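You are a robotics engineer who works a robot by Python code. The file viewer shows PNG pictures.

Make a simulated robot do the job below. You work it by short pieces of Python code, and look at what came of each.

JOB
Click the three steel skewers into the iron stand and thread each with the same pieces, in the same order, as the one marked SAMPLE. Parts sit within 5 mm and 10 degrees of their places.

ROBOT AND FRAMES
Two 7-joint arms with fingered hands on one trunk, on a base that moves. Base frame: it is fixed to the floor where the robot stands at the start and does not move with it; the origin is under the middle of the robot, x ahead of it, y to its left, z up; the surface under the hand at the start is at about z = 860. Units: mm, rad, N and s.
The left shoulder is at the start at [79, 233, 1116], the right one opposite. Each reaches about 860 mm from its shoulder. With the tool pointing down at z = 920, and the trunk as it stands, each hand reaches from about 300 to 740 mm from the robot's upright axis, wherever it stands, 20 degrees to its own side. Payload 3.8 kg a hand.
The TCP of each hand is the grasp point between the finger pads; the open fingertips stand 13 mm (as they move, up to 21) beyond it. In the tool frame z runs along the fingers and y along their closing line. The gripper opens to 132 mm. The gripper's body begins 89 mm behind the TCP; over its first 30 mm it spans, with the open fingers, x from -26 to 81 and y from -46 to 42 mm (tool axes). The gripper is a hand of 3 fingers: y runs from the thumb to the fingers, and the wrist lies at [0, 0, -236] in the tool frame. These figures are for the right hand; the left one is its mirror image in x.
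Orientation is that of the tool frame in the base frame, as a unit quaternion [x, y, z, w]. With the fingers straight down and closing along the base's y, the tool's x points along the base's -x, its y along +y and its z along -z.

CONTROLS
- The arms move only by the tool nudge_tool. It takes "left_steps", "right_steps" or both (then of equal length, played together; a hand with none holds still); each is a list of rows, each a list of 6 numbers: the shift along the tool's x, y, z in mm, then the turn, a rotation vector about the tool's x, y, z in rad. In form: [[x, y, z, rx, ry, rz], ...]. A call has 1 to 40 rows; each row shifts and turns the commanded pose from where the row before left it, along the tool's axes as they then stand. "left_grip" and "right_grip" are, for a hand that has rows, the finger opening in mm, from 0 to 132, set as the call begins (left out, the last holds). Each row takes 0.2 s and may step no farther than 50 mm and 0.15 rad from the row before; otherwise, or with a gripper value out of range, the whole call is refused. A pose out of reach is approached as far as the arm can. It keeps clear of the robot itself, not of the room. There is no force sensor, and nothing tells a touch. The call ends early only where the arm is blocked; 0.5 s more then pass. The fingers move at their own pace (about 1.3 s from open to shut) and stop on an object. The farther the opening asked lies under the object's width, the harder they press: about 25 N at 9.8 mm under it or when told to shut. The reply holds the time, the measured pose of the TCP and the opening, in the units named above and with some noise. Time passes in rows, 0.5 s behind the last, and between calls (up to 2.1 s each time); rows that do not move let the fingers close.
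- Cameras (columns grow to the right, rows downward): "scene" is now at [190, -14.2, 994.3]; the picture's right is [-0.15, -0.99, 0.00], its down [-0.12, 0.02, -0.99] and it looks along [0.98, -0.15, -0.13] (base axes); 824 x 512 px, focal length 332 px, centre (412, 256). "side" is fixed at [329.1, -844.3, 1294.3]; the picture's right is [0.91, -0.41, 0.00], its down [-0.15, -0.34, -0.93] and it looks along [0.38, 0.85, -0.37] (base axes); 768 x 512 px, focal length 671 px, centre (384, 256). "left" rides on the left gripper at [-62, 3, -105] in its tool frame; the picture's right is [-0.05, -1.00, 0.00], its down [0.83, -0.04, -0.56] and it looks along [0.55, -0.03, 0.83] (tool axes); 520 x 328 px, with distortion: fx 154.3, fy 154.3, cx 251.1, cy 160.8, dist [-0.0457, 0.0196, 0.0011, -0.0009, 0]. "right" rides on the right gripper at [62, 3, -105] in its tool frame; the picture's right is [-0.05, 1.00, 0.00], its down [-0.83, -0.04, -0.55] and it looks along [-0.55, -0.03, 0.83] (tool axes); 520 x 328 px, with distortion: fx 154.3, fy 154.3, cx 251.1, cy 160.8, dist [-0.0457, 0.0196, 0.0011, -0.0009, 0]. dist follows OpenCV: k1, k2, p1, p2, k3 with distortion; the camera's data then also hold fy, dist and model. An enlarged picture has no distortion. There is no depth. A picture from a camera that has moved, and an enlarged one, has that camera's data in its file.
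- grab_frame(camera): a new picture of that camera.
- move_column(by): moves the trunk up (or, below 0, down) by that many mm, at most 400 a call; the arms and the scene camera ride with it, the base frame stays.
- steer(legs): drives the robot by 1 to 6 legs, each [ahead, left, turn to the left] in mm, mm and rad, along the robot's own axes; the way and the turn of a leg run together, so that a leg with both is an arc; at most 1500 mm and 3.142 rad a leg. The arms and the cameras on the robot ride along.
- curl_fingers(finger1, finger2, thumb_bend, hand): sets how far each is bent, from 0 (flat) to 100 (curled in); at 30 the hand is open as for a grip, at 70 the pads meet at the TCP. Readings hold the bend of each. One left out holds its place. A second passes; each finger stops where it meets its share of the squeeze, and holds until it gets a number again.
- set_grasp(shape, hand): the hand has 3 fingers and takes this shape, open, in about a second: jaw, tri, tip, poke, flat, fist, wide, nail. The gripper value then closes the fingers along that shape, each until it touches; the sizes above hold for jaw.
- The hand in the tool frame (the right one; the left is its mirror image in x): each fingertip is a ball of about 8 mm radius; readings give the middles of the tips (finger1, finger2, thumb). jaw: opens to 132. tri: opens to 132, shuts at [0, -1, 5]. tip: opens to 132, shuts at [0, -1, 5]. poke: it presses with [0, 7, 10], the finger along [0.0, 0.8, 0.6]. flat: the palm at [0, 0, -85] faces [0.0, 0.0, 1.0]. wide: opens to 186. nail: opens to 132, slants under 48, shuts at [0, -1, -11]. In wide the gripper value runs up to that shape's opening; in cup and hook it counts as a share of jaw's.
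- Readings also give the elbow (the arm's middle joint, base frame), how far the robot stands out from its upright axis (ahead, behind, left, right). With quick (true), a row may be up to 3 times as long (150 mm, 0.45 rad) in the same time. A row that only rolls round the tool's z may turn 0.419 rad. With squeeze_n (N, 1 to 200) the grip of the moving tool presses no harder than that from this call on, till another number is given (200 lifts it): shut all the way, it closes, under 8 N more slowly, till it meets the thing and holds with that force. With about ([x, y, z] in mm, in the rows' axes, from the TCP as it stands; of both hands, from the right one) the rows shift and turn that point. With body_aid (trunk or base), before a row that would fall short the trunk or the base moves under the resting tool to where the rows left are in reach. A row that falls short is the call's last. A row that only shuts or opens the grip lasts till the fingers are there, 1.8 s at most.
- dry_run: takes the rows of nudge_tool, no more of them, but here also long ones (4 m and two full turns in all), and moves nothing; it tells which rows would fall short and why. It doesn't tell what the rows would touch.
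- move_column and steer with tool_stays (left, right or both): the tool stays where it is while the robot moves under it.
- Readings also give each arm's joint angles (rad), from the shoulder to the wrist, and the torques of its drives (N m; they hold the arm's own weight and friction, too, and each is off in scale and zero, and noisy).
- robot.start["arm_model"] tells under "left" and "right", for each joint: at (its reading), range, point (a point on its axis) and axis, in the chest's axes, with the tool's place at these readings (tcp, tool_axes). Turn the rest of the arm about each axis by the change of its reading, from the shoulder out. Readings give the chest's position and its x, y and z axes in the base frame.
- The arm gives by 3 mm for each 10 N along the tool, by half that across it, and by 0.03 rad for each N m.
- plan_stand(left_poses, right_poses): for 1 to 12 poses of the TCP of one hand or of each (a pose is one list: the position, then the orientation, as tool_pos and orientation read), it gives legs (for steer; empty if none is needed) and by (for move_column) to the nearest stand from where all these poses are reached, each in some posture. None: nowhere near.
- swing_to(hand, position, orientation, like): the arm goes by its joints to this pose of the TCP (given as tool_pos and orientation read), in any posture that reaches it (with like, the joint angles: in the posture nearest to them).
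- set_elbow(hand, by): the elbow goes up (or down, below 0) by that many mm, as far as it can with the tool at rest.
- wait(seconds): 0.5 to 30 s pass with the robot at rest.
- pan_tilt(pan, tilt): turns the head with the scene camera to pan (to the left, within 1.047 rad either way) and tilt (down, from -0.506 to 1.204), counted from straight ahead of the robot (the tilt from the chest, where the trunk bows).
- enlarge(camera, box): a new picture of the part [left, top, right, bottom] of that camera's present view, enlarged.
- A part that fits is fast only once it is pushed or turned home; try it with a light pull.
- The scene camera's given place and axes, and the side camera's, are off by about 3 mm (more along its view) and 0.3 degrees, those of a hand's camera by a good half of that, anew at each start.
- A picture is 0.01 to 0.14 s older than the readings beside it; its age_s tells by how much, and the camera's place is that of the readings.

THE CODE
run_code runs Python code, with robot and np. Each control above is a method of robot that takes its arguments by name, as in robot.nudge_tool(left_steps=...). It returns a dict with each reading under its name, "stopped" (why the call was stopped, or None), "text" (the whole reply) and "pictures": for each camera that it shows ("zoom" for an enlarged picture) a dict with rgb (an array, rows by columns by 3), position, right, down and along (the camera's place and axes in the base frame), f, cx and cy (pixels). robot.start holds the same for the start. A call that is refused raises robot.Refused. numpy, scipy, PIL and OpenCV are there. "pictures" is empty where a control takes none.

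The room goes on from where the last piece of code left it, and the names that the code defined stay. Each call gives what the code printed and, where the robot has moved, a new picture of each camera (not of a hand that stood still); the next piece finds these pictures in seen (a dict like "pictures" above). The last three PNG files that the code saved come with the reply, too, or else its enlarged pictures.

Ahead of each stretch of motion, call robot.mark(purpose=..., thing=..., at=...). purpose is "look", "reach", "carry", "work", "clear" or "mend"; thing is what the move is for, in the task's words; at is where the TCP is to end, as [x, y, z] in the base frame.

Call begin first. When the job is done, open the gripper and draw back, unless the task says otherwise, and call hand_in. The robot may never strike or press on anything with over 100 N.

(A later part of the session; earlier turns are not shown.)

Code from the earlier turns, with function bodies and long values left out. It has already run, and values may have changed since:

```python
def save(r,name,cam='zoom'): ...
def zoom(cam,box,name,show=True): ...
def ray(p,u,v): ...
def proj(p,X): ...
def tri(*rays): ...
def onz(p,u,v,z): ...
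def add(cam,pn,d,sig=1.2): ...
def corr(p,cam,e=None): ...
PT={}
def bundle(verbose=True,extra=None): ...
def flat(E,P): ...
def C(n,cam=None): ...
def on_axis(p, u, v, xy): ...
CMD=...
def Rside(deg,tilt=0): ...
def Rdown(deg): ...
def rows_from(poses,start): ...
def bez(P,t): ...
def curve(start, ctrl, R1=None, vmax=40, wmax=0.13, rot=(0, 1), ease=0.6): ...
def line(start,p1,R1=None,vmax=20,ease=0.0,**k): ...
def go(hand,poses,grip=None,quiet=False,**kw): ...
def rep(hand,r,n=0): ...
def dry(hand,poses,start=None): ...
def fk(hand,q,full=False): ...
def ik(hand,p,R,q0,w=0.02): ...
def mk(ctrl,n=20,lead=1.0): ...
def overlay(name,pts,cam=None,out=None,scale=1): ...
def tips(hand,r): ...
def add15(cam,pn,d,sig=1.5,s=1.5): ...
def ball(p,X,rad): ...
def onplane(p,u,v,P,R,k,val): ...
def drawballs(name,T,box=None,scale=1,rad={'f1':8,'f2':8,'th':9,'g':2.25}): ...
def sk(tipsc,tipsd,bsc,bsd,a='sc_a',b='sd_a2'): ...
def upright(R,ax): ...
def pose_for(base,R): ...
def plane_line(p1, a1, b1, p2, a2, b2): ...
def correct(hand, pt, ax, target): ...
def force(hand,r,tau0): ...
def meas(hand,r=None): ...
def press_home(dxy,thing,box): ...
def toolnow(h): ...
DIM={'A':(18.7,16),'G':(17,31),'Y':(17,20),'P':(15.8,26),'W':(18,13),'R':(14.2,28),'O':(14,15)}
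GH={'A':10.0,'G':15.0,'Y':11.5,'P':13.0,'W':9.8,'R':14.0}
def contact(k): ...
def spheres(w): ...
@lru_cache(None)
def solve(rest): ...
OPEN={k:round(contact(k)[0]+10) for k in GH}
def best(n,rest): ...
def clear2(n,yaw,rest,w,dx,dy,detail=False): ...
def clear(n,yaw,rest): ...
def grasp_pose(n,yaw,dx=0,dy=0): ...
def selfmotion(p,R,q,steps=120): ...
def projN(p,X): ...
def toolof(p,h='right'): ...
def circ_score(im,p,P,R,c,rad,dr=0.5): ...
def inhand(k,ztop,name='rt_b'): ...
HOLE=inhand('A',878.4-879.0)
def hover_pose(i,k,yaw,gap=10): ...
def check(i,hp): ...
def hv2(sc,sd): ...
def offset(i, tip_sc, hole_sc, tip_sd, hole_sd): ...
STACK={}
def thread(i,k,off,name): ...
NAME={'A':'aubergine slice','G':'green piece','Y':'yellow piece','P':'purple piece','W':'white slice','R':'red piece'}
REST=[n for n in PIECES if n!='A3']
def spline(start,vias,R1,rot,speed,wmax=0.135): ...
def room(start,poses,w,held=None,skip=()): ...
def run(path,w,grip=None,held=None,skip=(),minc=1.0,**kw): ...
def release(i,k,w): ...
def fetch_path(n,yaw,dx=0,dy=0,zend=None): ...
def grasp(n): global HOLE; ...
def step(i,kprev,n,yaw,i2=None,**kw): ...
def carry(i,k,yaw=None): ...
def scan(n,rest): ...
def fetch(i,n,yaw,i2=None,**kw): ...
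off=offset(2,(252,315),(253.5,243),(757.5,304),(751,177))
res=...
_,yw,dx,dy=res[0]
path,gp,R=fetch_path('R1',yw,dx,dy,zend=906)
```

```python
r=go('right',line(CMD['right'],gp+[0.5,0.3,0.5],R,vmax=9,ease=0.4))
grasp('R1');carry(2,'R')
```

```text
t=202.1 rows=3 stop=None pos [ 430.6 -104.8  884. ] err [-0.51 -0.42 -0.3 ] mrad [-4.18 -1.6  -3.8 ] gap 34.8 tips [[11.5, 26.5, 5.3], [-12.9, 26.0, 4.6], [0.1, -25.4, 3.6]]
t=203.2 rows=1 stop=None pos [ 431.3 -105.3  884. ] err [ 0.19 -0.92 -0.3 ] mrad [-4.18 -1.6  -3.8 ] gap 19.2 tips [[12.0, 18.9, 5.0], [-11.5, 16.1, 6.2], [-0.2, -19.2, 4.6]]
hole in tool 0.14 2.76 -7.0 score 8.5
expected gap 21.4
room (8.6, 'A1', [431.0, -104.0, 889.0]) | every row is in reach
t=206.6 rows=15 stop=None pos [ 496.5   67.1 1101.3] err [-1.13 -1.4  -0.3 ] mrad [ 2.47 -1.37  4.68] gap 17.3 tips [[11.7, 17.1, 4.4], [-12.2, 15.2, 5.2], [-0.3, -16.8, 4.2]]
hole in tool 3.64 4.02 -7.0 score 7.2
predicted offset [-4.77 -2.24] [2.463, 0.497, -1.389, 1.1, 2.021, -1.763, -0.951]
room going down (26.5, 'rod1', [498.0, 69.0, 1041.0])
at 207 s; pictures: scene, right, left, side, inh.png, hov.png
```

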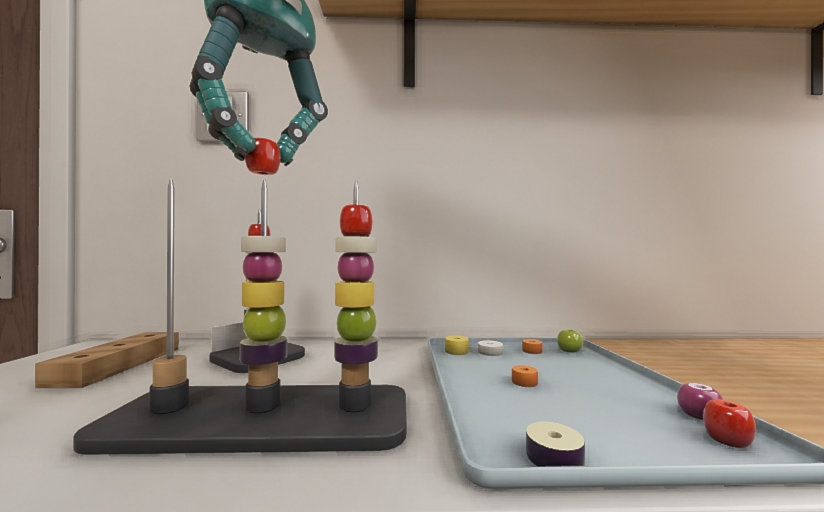

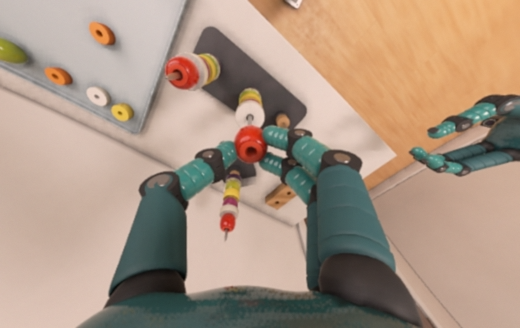

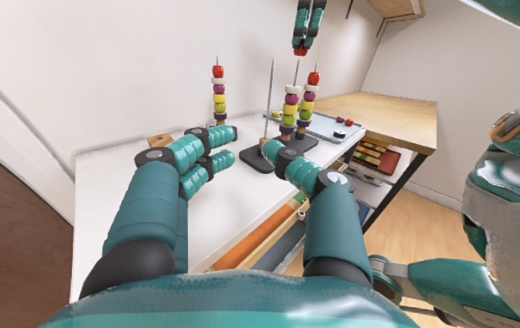

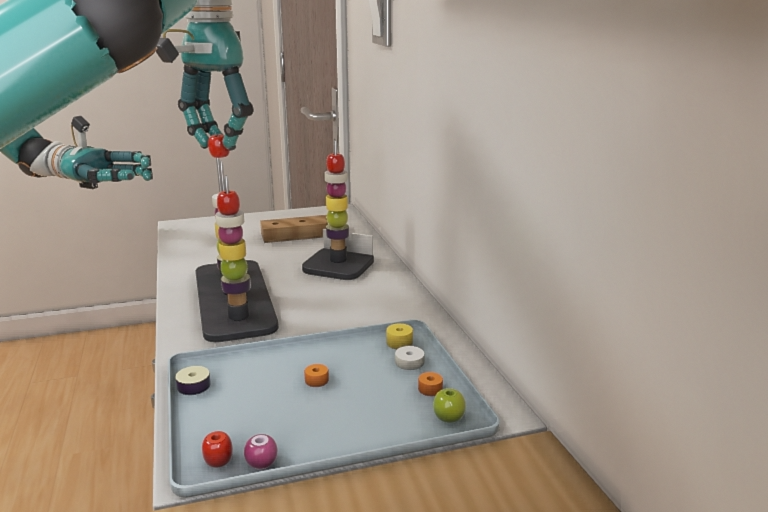

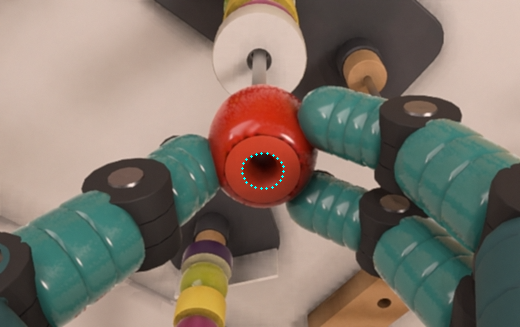

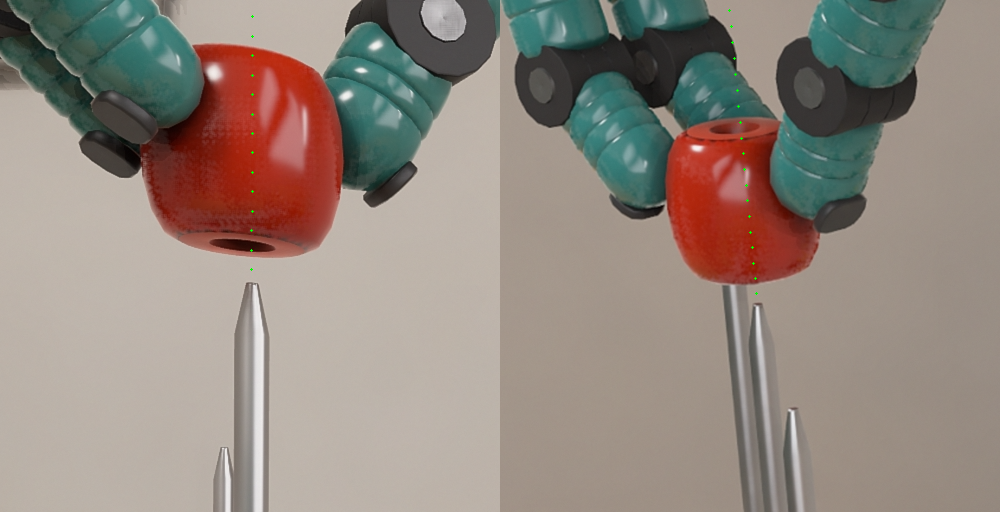

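```python
off=offset(2,(251.5,283),(242,245),(757.5,304),(734,128));print(off)
HOLE[2]+=5.5
p,R=CMD['right'];xy=p[:2]-off*0.7
robot.mark(purpose='work',thing=NAME['R'],at=[float(xy[0]),float(xy[1]),1047.])
a=np.r_[xy,p[2]-2];path=[(a,R)]+line((a,R),a-[0,0,14],vmax=7.1);path+=curve(path[-1],[np.r_[xy,STACK['R']+HOLE[2]+28+1.5]],vmax=20,ease=0.4)
r=go('right',path)
zoom('scene',[210,170,320,280],'sc_a')
```

```text
sc_h tip z 1070.8 lat -0.03 hole z 1076.5 lat -1.39
sd_h tip z 1070.8 lat -0.03 hole z 1104.8 lat -1.27
[-1.06  1.12]
t=208.0 rows=5 stop=None pos [ 498.1   65.4 1046.5] err [-0.27 -2.32 -0.6 ] mrad [ 2.47 -1.37  4.68] gap 17.2 tips [[11.7, 17.1, 4.4], [-12.2, 15.2, 5.2], [-0.3, -16.8, 4.2]]
at 208 s; pictures: scene, right, left, side, sc_a.png
```

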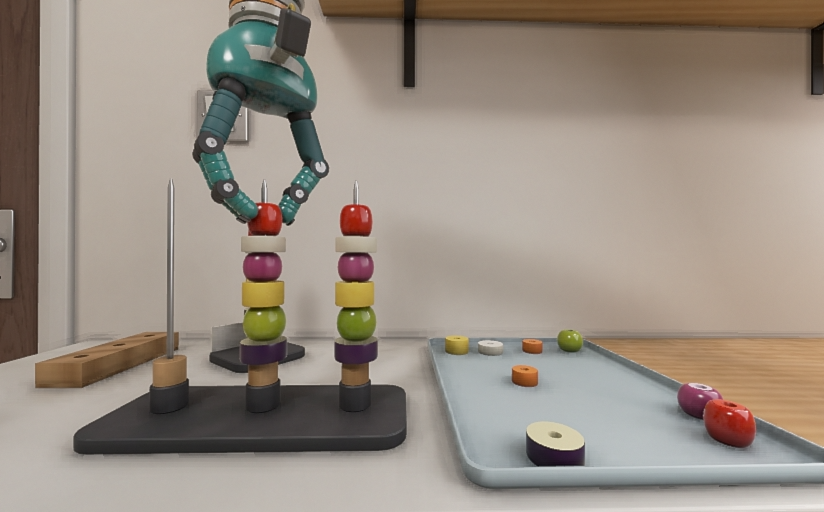

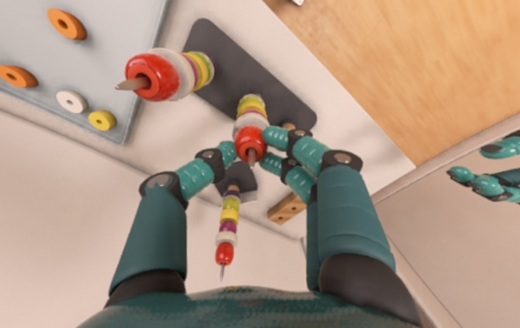

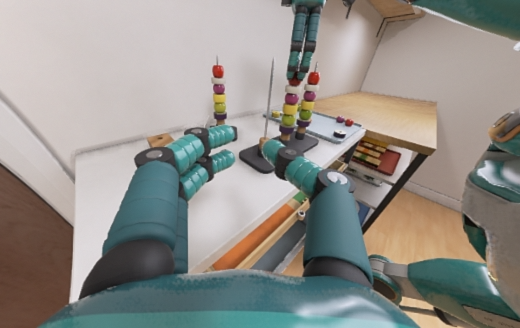

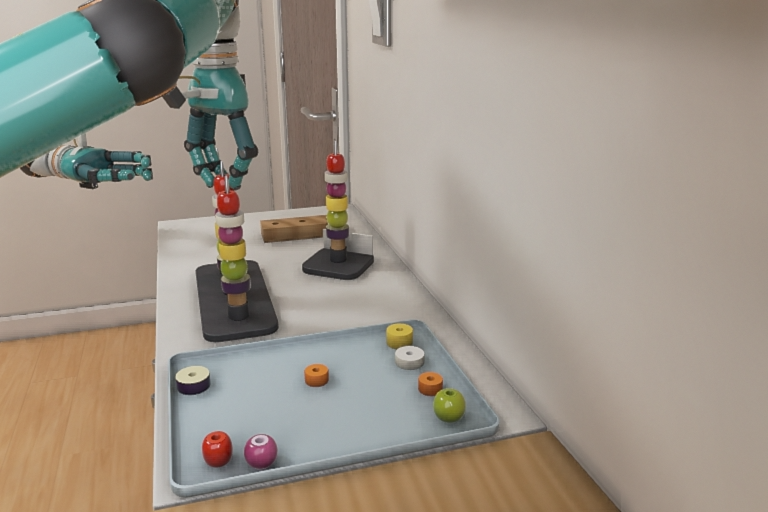

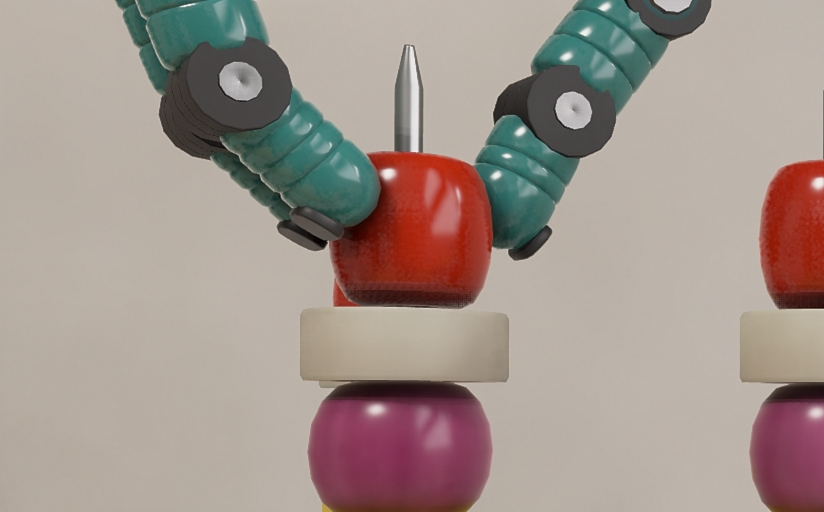

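```python
GH['R']=13.5
print(scan('A1',REST))
step(2,'R','A1',-17.5,i2=1)
```

```text
[(-25, 3.7), (-20, 6.4), (-15, 6.6), (-10, 4.0)]
t=209.2 rows=1 stop=None pos [ 498.2   65.6 1046.9] err [-0.17 -2.12 -0.2 ] mrad [ 2.47 -1.37  4.68] gap 44.1 tips [[12.0, 31.0, 4.7], [-12.4, 30.6, 5.4], [-0.3, -31.0, 3.4]]
room (17.5, 'rod2', [498.0, 63.0, 1083.0]) | every row is in reach
t=212.2 rows=14 stop=None pos [ 399.1 -150.1  877.1] err [-0.37  0.18 -0.2 ] mrad [-1.98  0.3   4.39] gap 45.1 tips [[12.1, 30.3, 5.0], [-12.4, 30.6, 5.4], [-0.2, -31.5, 3.8]]
t=212.9 rows=1 stop=None pos [ 399.4 -150.5  877.3] err [-0.07 -0.22  0.  ] mrad [-3.95  0.61  4.39] gap 33.6 tips [[12.3, 24.8, 4.9], [-12.3, 25.0, 5.2], [-0.3, -25.7, 3.5]]
hole in tool -2.38 3.18 -1.7 score 19.2
expected gap 31.1
room (8.0, 'rod1', [505.0, 146.0, 1095.0]) | every row is in reach
t=216.5 rows=16 stop=None pos [ 504.3  144.9 1095.5] err [-0.54 -1.02  0.75] mrad [-2.47  1.37 -3.55] gap 29.3 tips [[12.0, 22.5, 5.2], [-11.8, 23.2, 4.5], [-0.1, -24.2, 4.5]]
hole in tool -3.08 4.16 -1.7 score 17.8
predicted offset [-0.45  0.19] [2.496, 0.166, -1.388, 0.625, 1.972, -1.813, -1.082]
room going down (21.6, 'stack2', [505.0, 146.0, 992.0])
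at 216 s; pictures: scene, right, left, side, inh.png, hov.png
```

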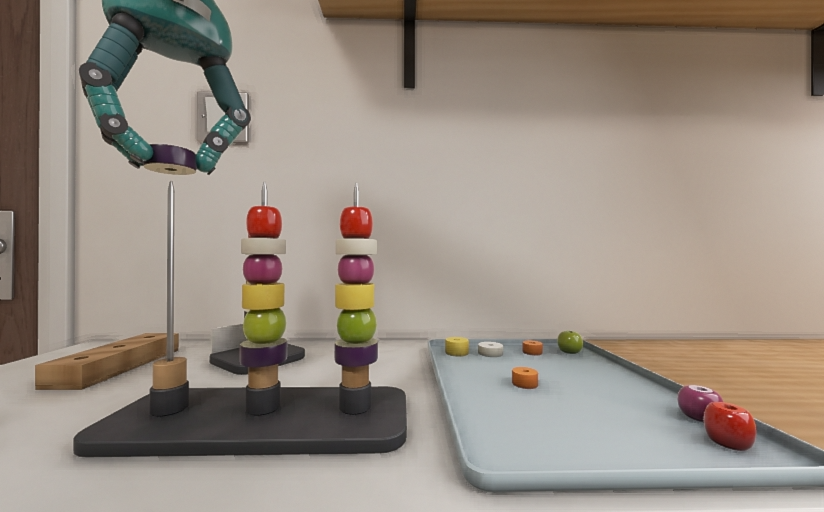

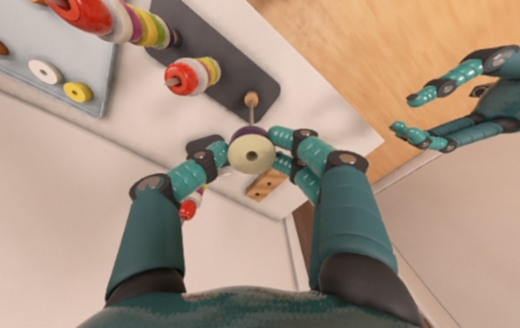

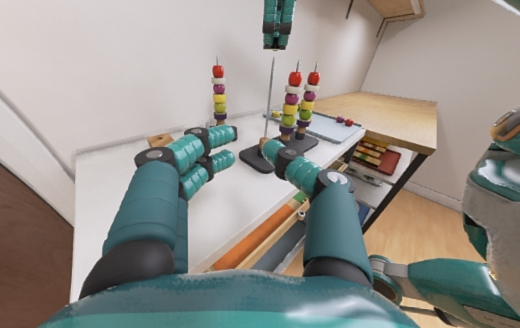

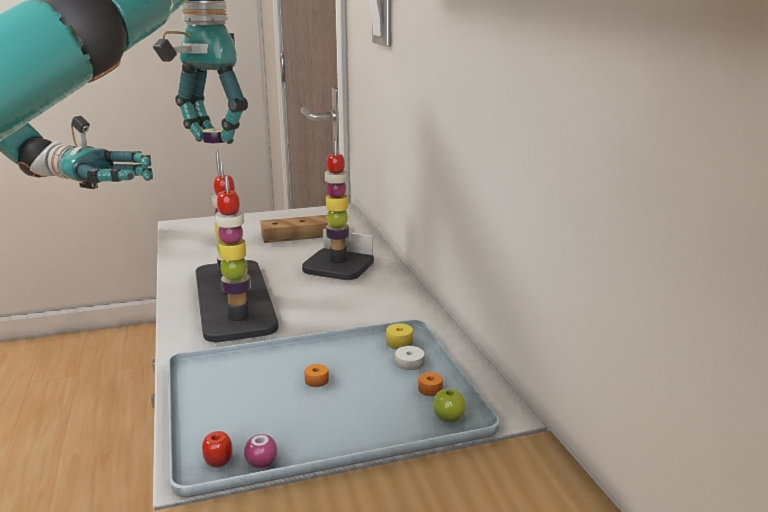

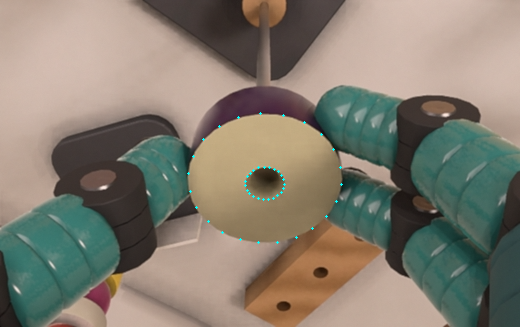

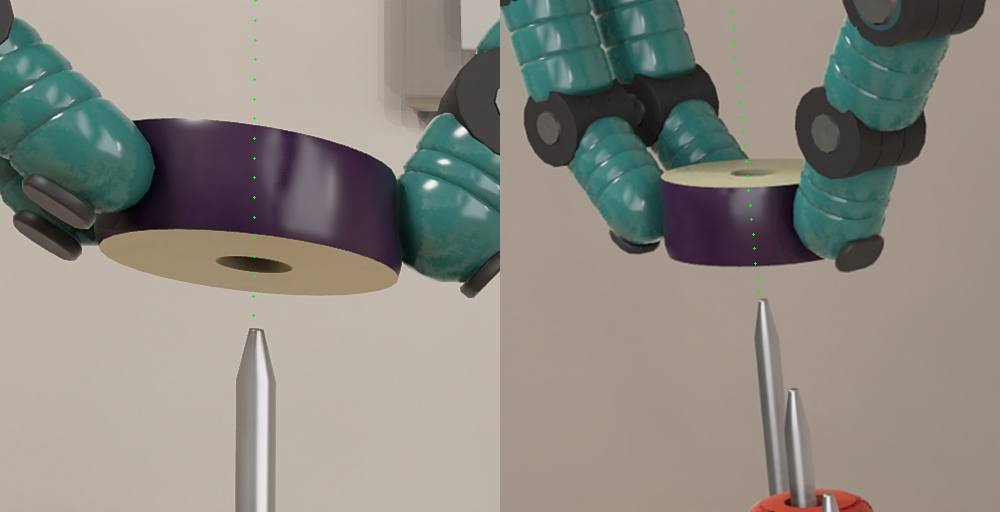

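```python
off=offset(1,(256,328),(254,264),(762.5,299),(753,173));print(off)
r=thread(1,'A',off*0.6,NAME['A'])
print(scan('G3',REST))
step(1,'A','G3',40)
```

```text
sc_h tip z 1070.8 lat 0.27 hole z 1080.6 lat -0.01
sd_h tip z 1071.2 lat 0.62 hole z 1097.2 lat 1.16
[0.66 0.66]
t=218.4 rows=8 stop=None pos [503.6 145.2 992.3] err [-0.84 -0.32  0.3 ] mrad [-1.92 -0.55  2.76] gap 29.3 tips [[12.0, 22.5, 5.2], [-11.8, 23.2, 4.5], [-0.1, -24.2, 4.5]]
[(-90, 4.5), (-85, 4.0), (-80, 3.6), (-65, 3.7), (-60, 4.1), (-55, 4.8), (-50, 5.6), (-45, 5.1), (-40, 3.8), (25, 3.7), (30, 4.9), (35, 6.6), (40, 8.7), (45, 7.3), (50, 5.9), (55, 4.7), (60, 3.7), (105, 3.6), (110, 4.6), (115, 5.8), (120, 6.7)]
t=219.6 rows=1 stop=None pos [503.7 145.4 992.5] err [-0.74 -0.12  0.5 ] mrad [-1.92 -0.55  2.76] gap 41.8 tips [[12.1, 29.1, 4.7], [-12.3, 29.1, 4.6], [-0.6, -30.2, 4.3]]
room (8.5, 'O2', [639.0, -323.0, 882.0]) | every row is in reach
t=224.1 rows=20 stop=None pos [ 638.2 -323.5  883.3] err [-0.5  -0.19  1.  ] mrad [ 3.76  1.37 -2.13] gap 41.5 tips [[12.1, 29.1, 4.7], [-12.3, 29.1, 4.6], [-0.6, -30.2, 4.3]]
t=225.3 rows=1 stop=None pos [ 638.3 -323.6  883.1] err [-0.4  -0.29  0.8 ] mrad [ 3.76  1.37 -2.13] gap 28.0 tips [[11.7, 21.5, 5.1], [-12.7, 19.9, 4.9], [0.0, -21.0, 2.8]]
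hole in tool -3.92 4.3 -10.9 score 7.8
expected gap 27.4
room (9.5, 'rod1', [504.0, 144.0, 1101.0]) | every row is in reach
t=229.5 rows=19 stop=None pos [ 502.4  143.2 1102.4] err [-1.73 -0.95  1.85] mrad [-1.1   3.84  2.76] gap 27.0 tips [[11.7, 21.5, 5.1], [-12.7, 19.9, 4.9], [0.0, -21.0, 2.8]]
hole in tool -3.92 4.58 -10.9 score 8.1
predicted offset [-1.84 -0.7 ] [2.513, 0.169, -1.379, 0.614, 1.974, -1.833, -1.093]
room going down (19.8, 'stack2', [504.0, 144.0, 999.0])
at 230 s; pictures: scene, right, side, inh.png, hov.png
```

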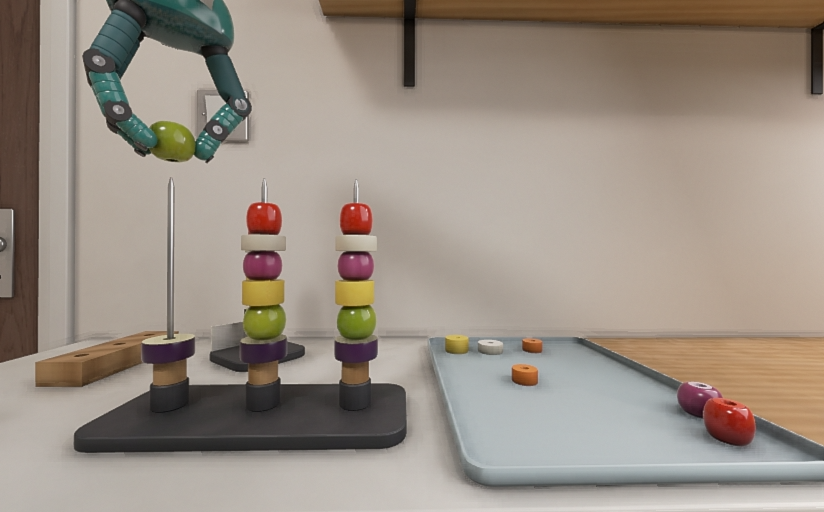

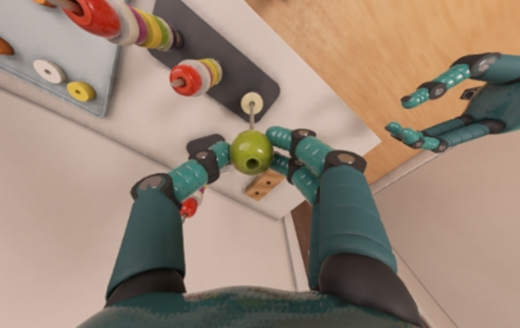

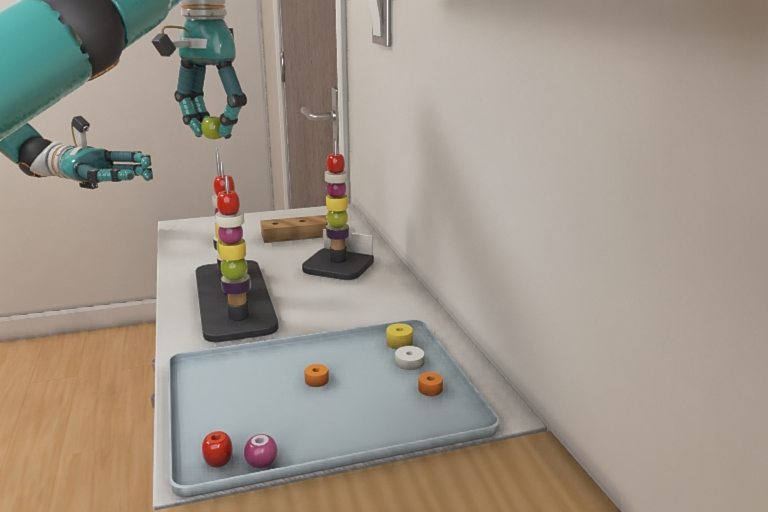

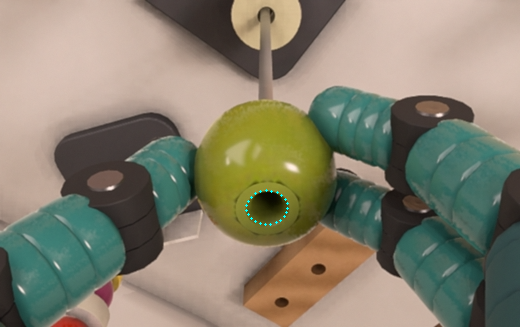

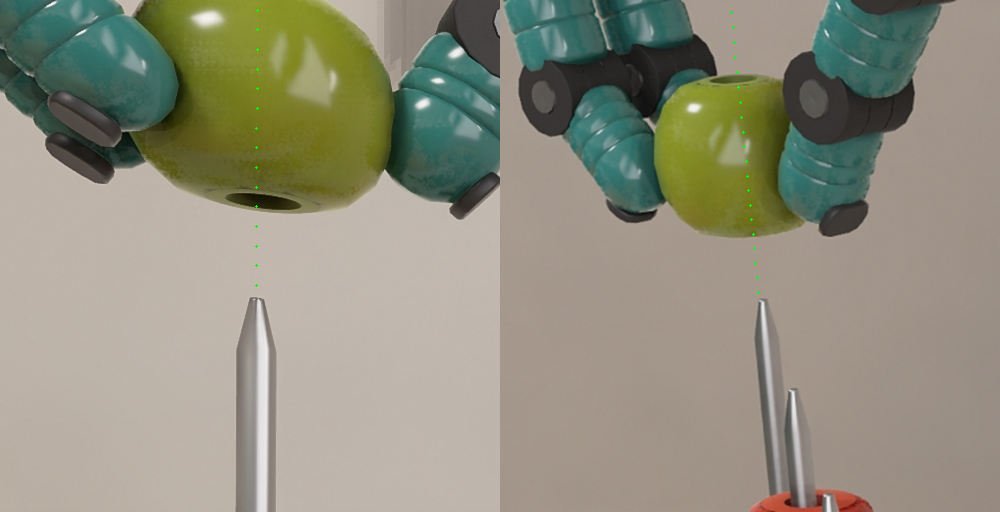

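```python
off=offset(1,(257,297),(263.5,201),(762.5,299),(733,79)); r=thread(1,'G',off*0.65,NAME['G'])
step(1,'G','Y3',50)
```

```text
sc_h tip z 1070.9 lat 0.11 hole z 1085.7 lat 0.86
sd_h tip z 1071.2 lat 0.62 hole z 1116.4 lat -0.98
t=231.6 rows=8 stop=None pos [504.9 145.8 992. ] err [-0.49  0.46  0.  ] mrad [1.37 2.47 2.76] gap 27.0 tips [[12.3, 19.5, 5.4], [-12.7, 19.9, 4.9], [0.0, -21.0, 2.8]]
t=232.7 rows=1 stop=None pos [505.  145.8 991.9] err [-0.39  0.46 -0.1 ] mrad [-1.1   3.84  2.76] gap 40.4 tips [[12.4, 28.7, 5.3], [-12.4, 28.3, 5.2], [-0.3, -29.3, 3.7]]
room (15.9, 'W3', [660.0, -157.0, 879.0]) | every row is in reach
t=236.6 rows=18 stop=None pos [ 660.3 -156.5  879.3] err [0.45 0.18 0.5 ] mrad [ 2.66 -0.97  0.95] gap 41.4 tips [[12.4, 28.7, 5.3], [-12.4, 28.3, 5.2], [-0.3, -29.3, 3.7]]
t=238.1 rows=1 stop=None pos [ 659.6 -158.   879. ] err [-0.25 -1.32  0.2 ] mrad [ 2.66 -0.97  0.95] gap 25.6 tips [[11.6, 20.8, 5.8], [-12.4, 18.6, 4.8], [-0.7, -22.2, 4.0]]
hole in tool -1.12 3.18 -4.0 score 15.9
expected gap 27.4
room (8.0, 'rod1', [506.0, 147.0, 1096.0]) | every row is in reach
t=241.8 rows=17 stop=None pos [ 505.5  147.  1097.1] err [-0.41  0.42  0.65] mrad [-1.1   3.85  0.84] gap 25.5 tips [[11.6, 20.8, 5.8], [-12.4, 18.6, 4.8], [0.3, -21.3, 4.1]]
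hole in tool -1.26 3.18 -4.0 score 16.4
predicted offset [-0.27  0.49] [2.512, 0.145, -1.388, 0.574, 1.972, -1.829, -1.112]
room going down (22.8, 'stack2', [506.0, 147.0, 1001.0])
at 242 s; pictures: scene, right, left, side, inh.png, hov.png
```

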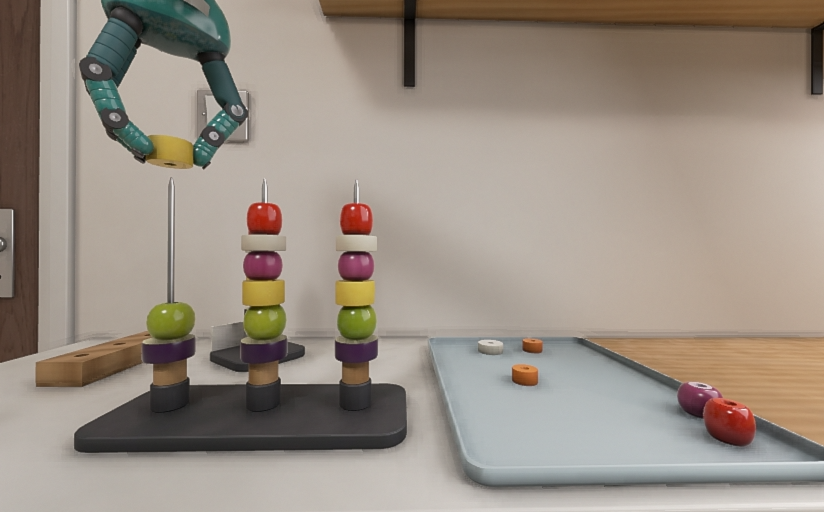

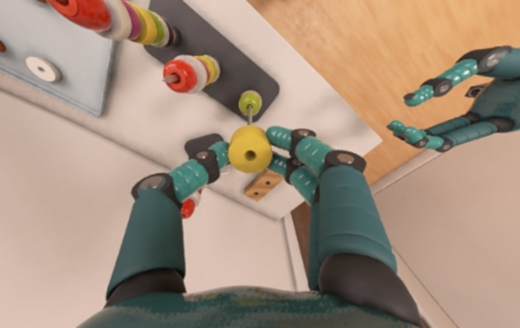

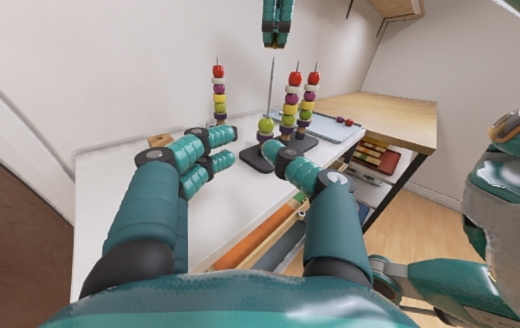

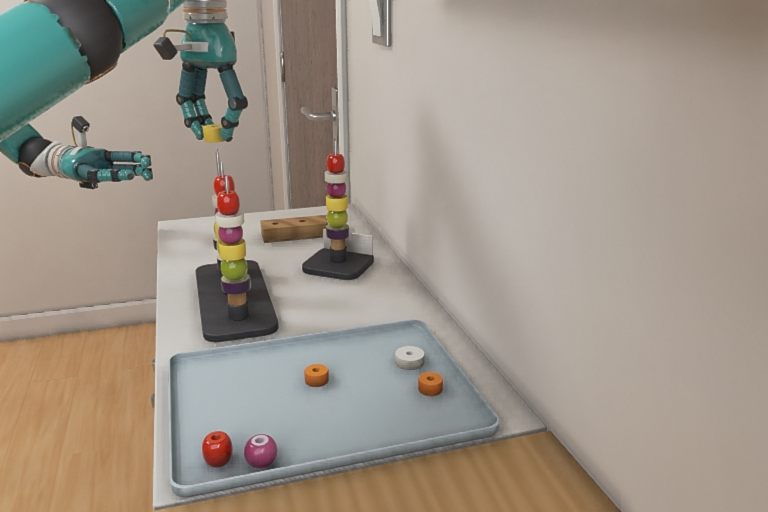

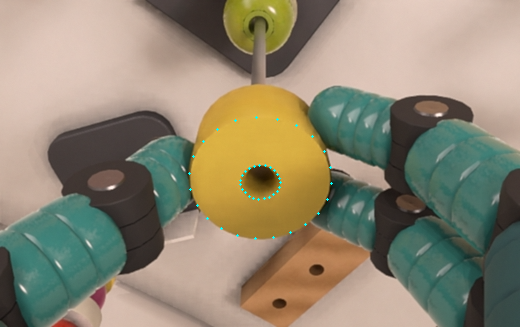

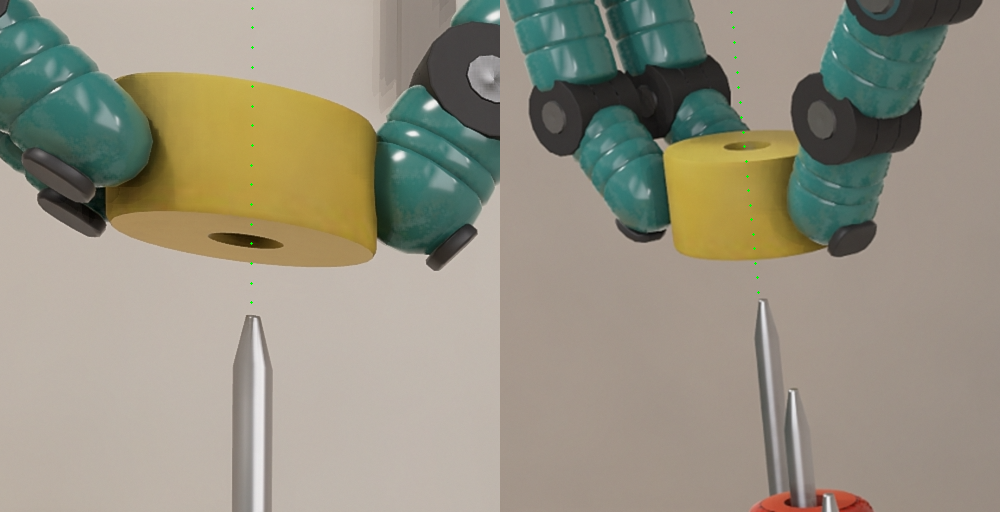

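```python
off=offset(1,(253,316),(246,240),(763,299),(747,146)); r=thread(1,'Y',off*0.65,NAME['Y'])
print(REST)
for n in ['P3','R3','W3']: print(n,PT[n])
print(scan('P3',REST))
```

```text
sc_h tip z 1070.7 lat 0.22 hole z 1082.1 lat -0.69
sd_h tip z 1071.2 lat 0.72 hole z 1102.8 lat 0.49
t=243.7 rows=8 stop=None pos [506.4 145.9 990.5] err [ 0.45 -0.04 -1.5 ] mrad [-1.92 -0.55  0.84] gap 25.8 tips [[12.7, 20.1, 4.5], [-12.4, 18.6, 4.8], [-0.5, -22.5, 4.3]]
['P3', 'W3', 'R3', 'O1', 'O2']
P3 [ 437.22 -311.27  890.25]
R3 [ 399.66 -292.39  892.28]
W3 [ 649.6  -203.22  877.49]
[(-75, 4.3)]
at 244 s; pictures: scene, right, left, side
```

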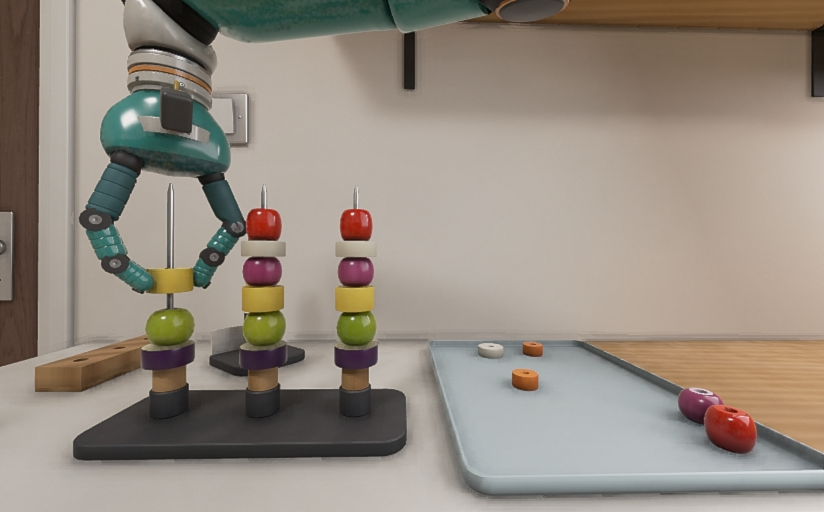

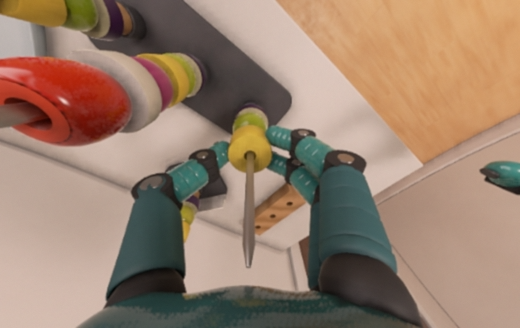

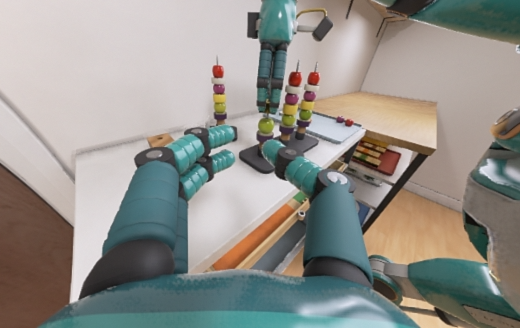

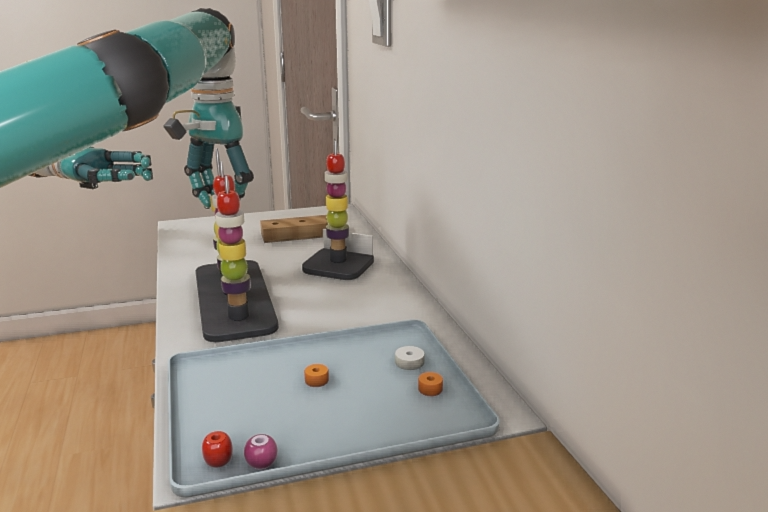

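```python
print(OPEN,DIM,GH)
for yaw in range(-100,101,10):
    try: print(yaw, clear2('P3',yaw,REST))
    except Exception as e: print(e);break
path,gp,R=fetch_path('P3',-75)
print(gp,len(path)); print(dry('right',path))
```

```text
{'A': 45, 'G': 41, 'Y': 41, 'P': 38, 'W': 43, 'R': 35} {'A': (18.7, 16), 'G': (17, 31), 'Y': (17, 20), 'P': (15.8, 26), 'W': (18, 13), 'R': (14.2, 28), 'O': (14, 15)} {'A': 10.0, 'G': 15.0, 'Y': 11.5, 'P': 13.0, 'W': 10.2, 'R': 13.5}
clear2() missing 3 required positional arguments: 'w', 'dx', and 'dy'
[ 435.66 -311.69  880.3 ] 21
{'stopped': None, 'text': 'every row is in reach\nright fingertips at the last pose, as now bent (base frame): [[452.0, -295.0, 876.0], [457.0, -318.0, 876.0], [414.0, -317.0, 877.0]]', 'every row is in reach': '', 'right fingertips at the last pose, as now bent (base frame)': [[452.0, -295.0, 876.0], [457.0, -318.0, 876.0], [414.0, -317.0, 877.0]], 'pictures': {}}
at 244 s; pictures: scene, side
```

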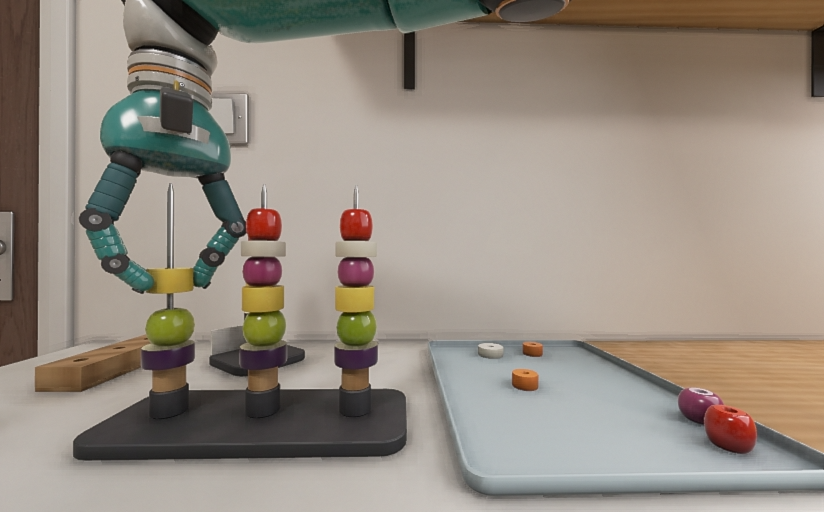

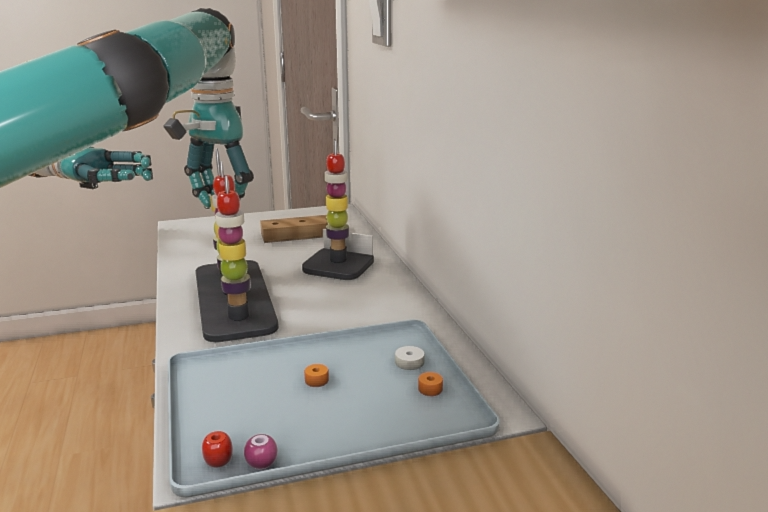

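```python
for yaw in range(-100,131,5):
    print(yaw, clear2('P3',yaw,['R3'],38,0,0,True))
zoom('side',[170,400,320,500],'a.png')
```

```text
-100 {'R3': -9.1, 'rim': 4.1}
-95 {'R3': -6.7, 'rim': 6.3}
-90 {'R3': -4.1, 'rim': 8.5}
-85 {'R3': -1.4}
-80 {'R3': 1.4, 'rim': 7.6}
-75 {'R3': 4.3, 'rim': 5.3}
-70 {'R3': 7.1, 'rim': 3.1}
-65 {'R3': 9.8, 'rim': 1.0}
-60 {'rim': -0.8}
-55 {'rim': -2.4}
-50 {'rim': -3.6}
-45 {'rim': -4.3}
-40 {'rim': -4.5}
-35 {'rim': -4.5}
-30 {'rim': -4.5}
-25 {'rim': -4.5}
-20 {'rim': -4.5}
-15 {'rim': -4.5}
-10 {'R3': 9.0, 'rim': -4.4}
-5 {'R3': 6.6, 'rim': -4.4}
0 {'R3': 4.2, 'rim': -4.5}
5 {'R3': 1.8, 'rim': -4.5}
10 {'R3': -0.6, 'rim': -4.5}
15 {'R3': -3.2, 'rim': -4.5}
20 {'R3': -6.0, 'rim': -4.5}
25 {'R3': -8.8, 'rim': -4.5}
30 {'R3': -11.3, 'rim': -4.3}
35 {'R3': -13.3, 'rim': -3.6}
40 {'R3': -13.8, 'rim': -2.5}
45 {'R3': -13.8, 'rim': -0.9}
50 {'R3': -13.4, 'rim': 0.9}
55 {'R3': -11.6, 'rim': 2.9}
60 {'R3': -9.1, 'rim': 5.1}
65 {'R3': -8.3, 'rim': 7.4}
70 {'R3': -10.9, 'rim': 9.8}
75 {'R3': -13.0, 'rim': 8.7}
80 {'R3': -13.8, 'rim': 6.5}
85 {'R3': -13.8, 'rim': 4.3}
90 {'R3': -13.6, 'rim': 2.3}
95 {'R3': -12.0, 'rim': 0.4}
100 {'R3': -9.6, 'rim': -1.2}
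105 {'R3': -6.9, 'rim': -2.6}
110 {'R3': -4.0, 'rim': -3.7}
115 {'R3': -1.4, 'rim': -4.3}
120 {'R3': 1.0, 'rim': -4.5}
125 {'R3': 3.4, 'rim': -4.5}
130 {'R3': 5.8, 'rim': -4.5}
at 244 s; pictures: a.png.png
```

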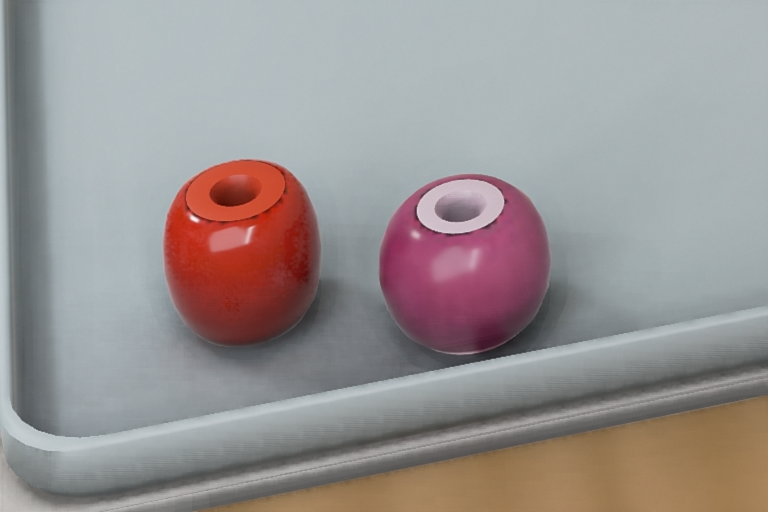

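```python
step(1,'Y','P3',-74)
```

```text
t=244.9 rows=1 stop=None pos [506.3 146.2 990.5] err [ 0.35  0.26 -1.5 ] mrad [-1.1   3.84  2.76] gap 37.7 tips [[12.2, 27.8, 5.1], [-11.7, 26.5, 4.8], [0.1, -27.7, 3.9]]
room (6.6, 'R3', [436.0, -312.0, 883.0]) | every row is in reach
t=249.5 rows=21 stop=None pos [ 435.9 -311.4  880.1] err [ 0.24  0.31 -0.2 ] mrad [-3.2   2.41 -1.06] gap 37.6 tips [[12.2, 27.8, 5.1], [-11.7, 26.5, 4.8], [0.1, -27.7, 3.9]]
t=250.6 rows=1 stop=None pos [ 435.9 -311.4  880.6] err [0.24 0.31 0.3 ] mrad [-3.19  2.41  0.14] gap 21.8 tips [[11.5, 17.2, 6.0], [-12.0, 19.9, 5.2], [-0.2, -21.7, 5.3]]
hole in tool -3.78 2.06 -8.4 score 11.2
expected gap 24.9
room (7.5, 'R3', [436.0, -312.0, 886.0]) | every row is in reach
t=254.8 rows=20 stop=None pos [ 500.2  147.1 1097.4] err [-2.86  0.98 -0.65] mrad [-2.47  1.37  0.84] gap 21.7 tips [[12.7, 17.0, 5.1], [-12.0, 19.9, 5.2], [-0.6, -20.4, 4.5]]
hole in tool -5.18 3.32 -8.4 score 8.6
predicted offset [-2.33  2.81] [2.494, 0.164, -1.367, 0.63, 1.957, -1.82, -1.079]
room going down (20.5, 'stack2', [503.0, 146.0, 999.0])
at 255 s; pictures: scene, right, side, inh.png, hov.png
```

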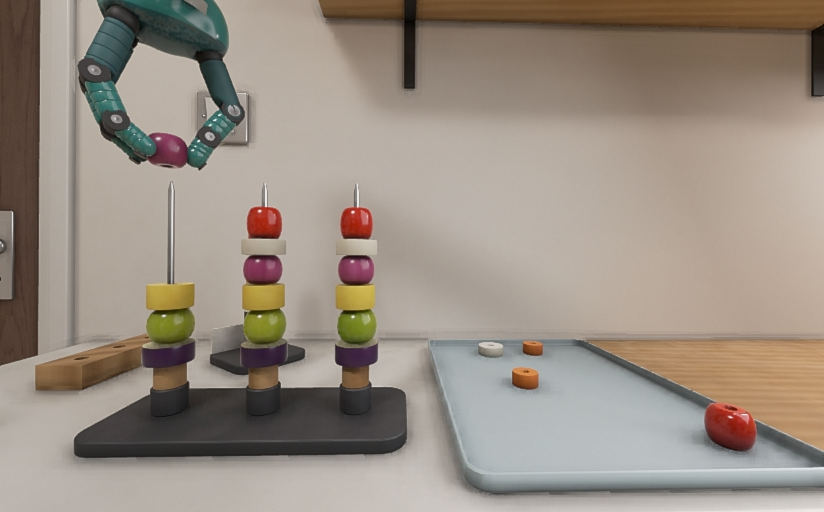

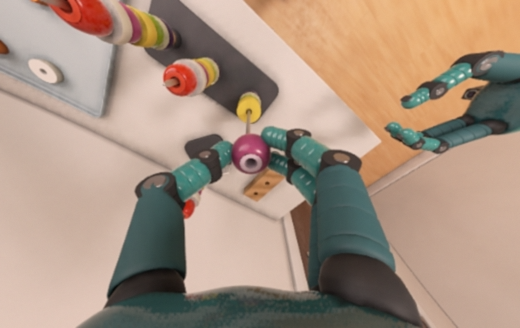

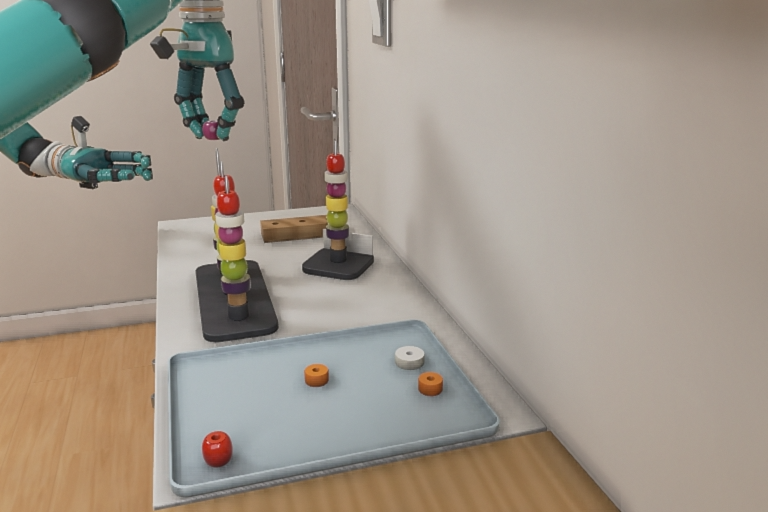

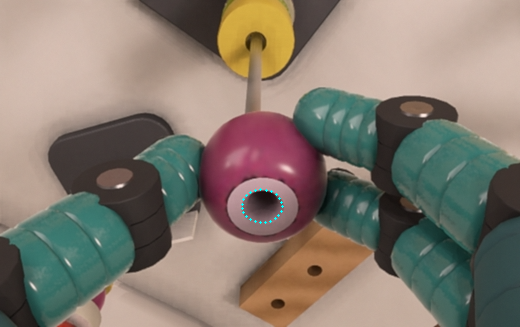

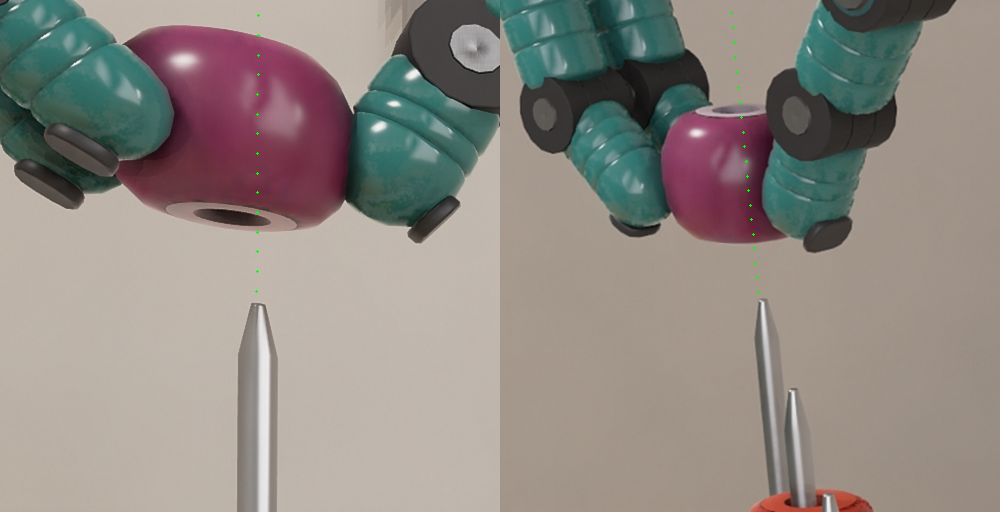

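```python
check(1,CMD['right'][0])
print(CMD['right'][0],meas('right')[0])
```

```text
[ 503.06  146.12 1098.05] [ 500.2  147.1 1097.4]
at 255 s; pictures: hov.png
```

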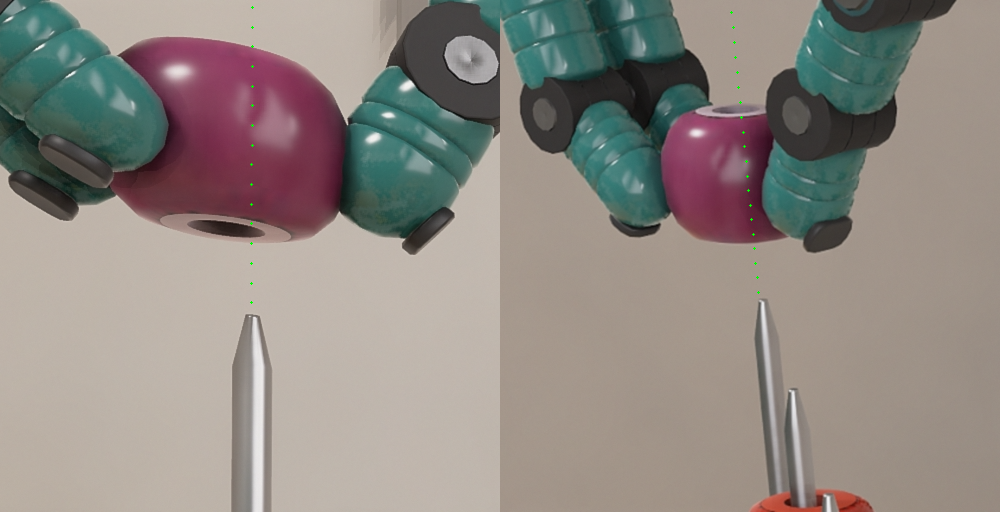

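```python
off=offset(1,(252.5,315),(226,228),(763,299),(737,110));print(off)
err=meas('right')[0][:2]-CMD['right'][0][:2]
c=off-0.5*err;print(c)
assert np.linalg.norm(c)<5.5
r=thread(1,'P',c*0.9,NAME['P'])
```

```text
sc_h tip z 1070.8 lat 0.17 hole z 1083.5 lat -3.13
sd_h tip z 1071.2 lat 0.72 hole z 1110.2 lat -0.79
[-0.97  3.22]
[0.46 2.73]
t=256.7 rows=8 stop=None pos [501.8 143.5 997.6] err [-0.85 -0.17 -1.1 ] mrad [0.   0.   0.84] gap 21.4 tips [[12.7, 17.0, 5.1], [-11.4, 19.7, 5.5], [-0.6, -20.4, 4.5]]
at 257 s; pictures: scene, right, left, side
```

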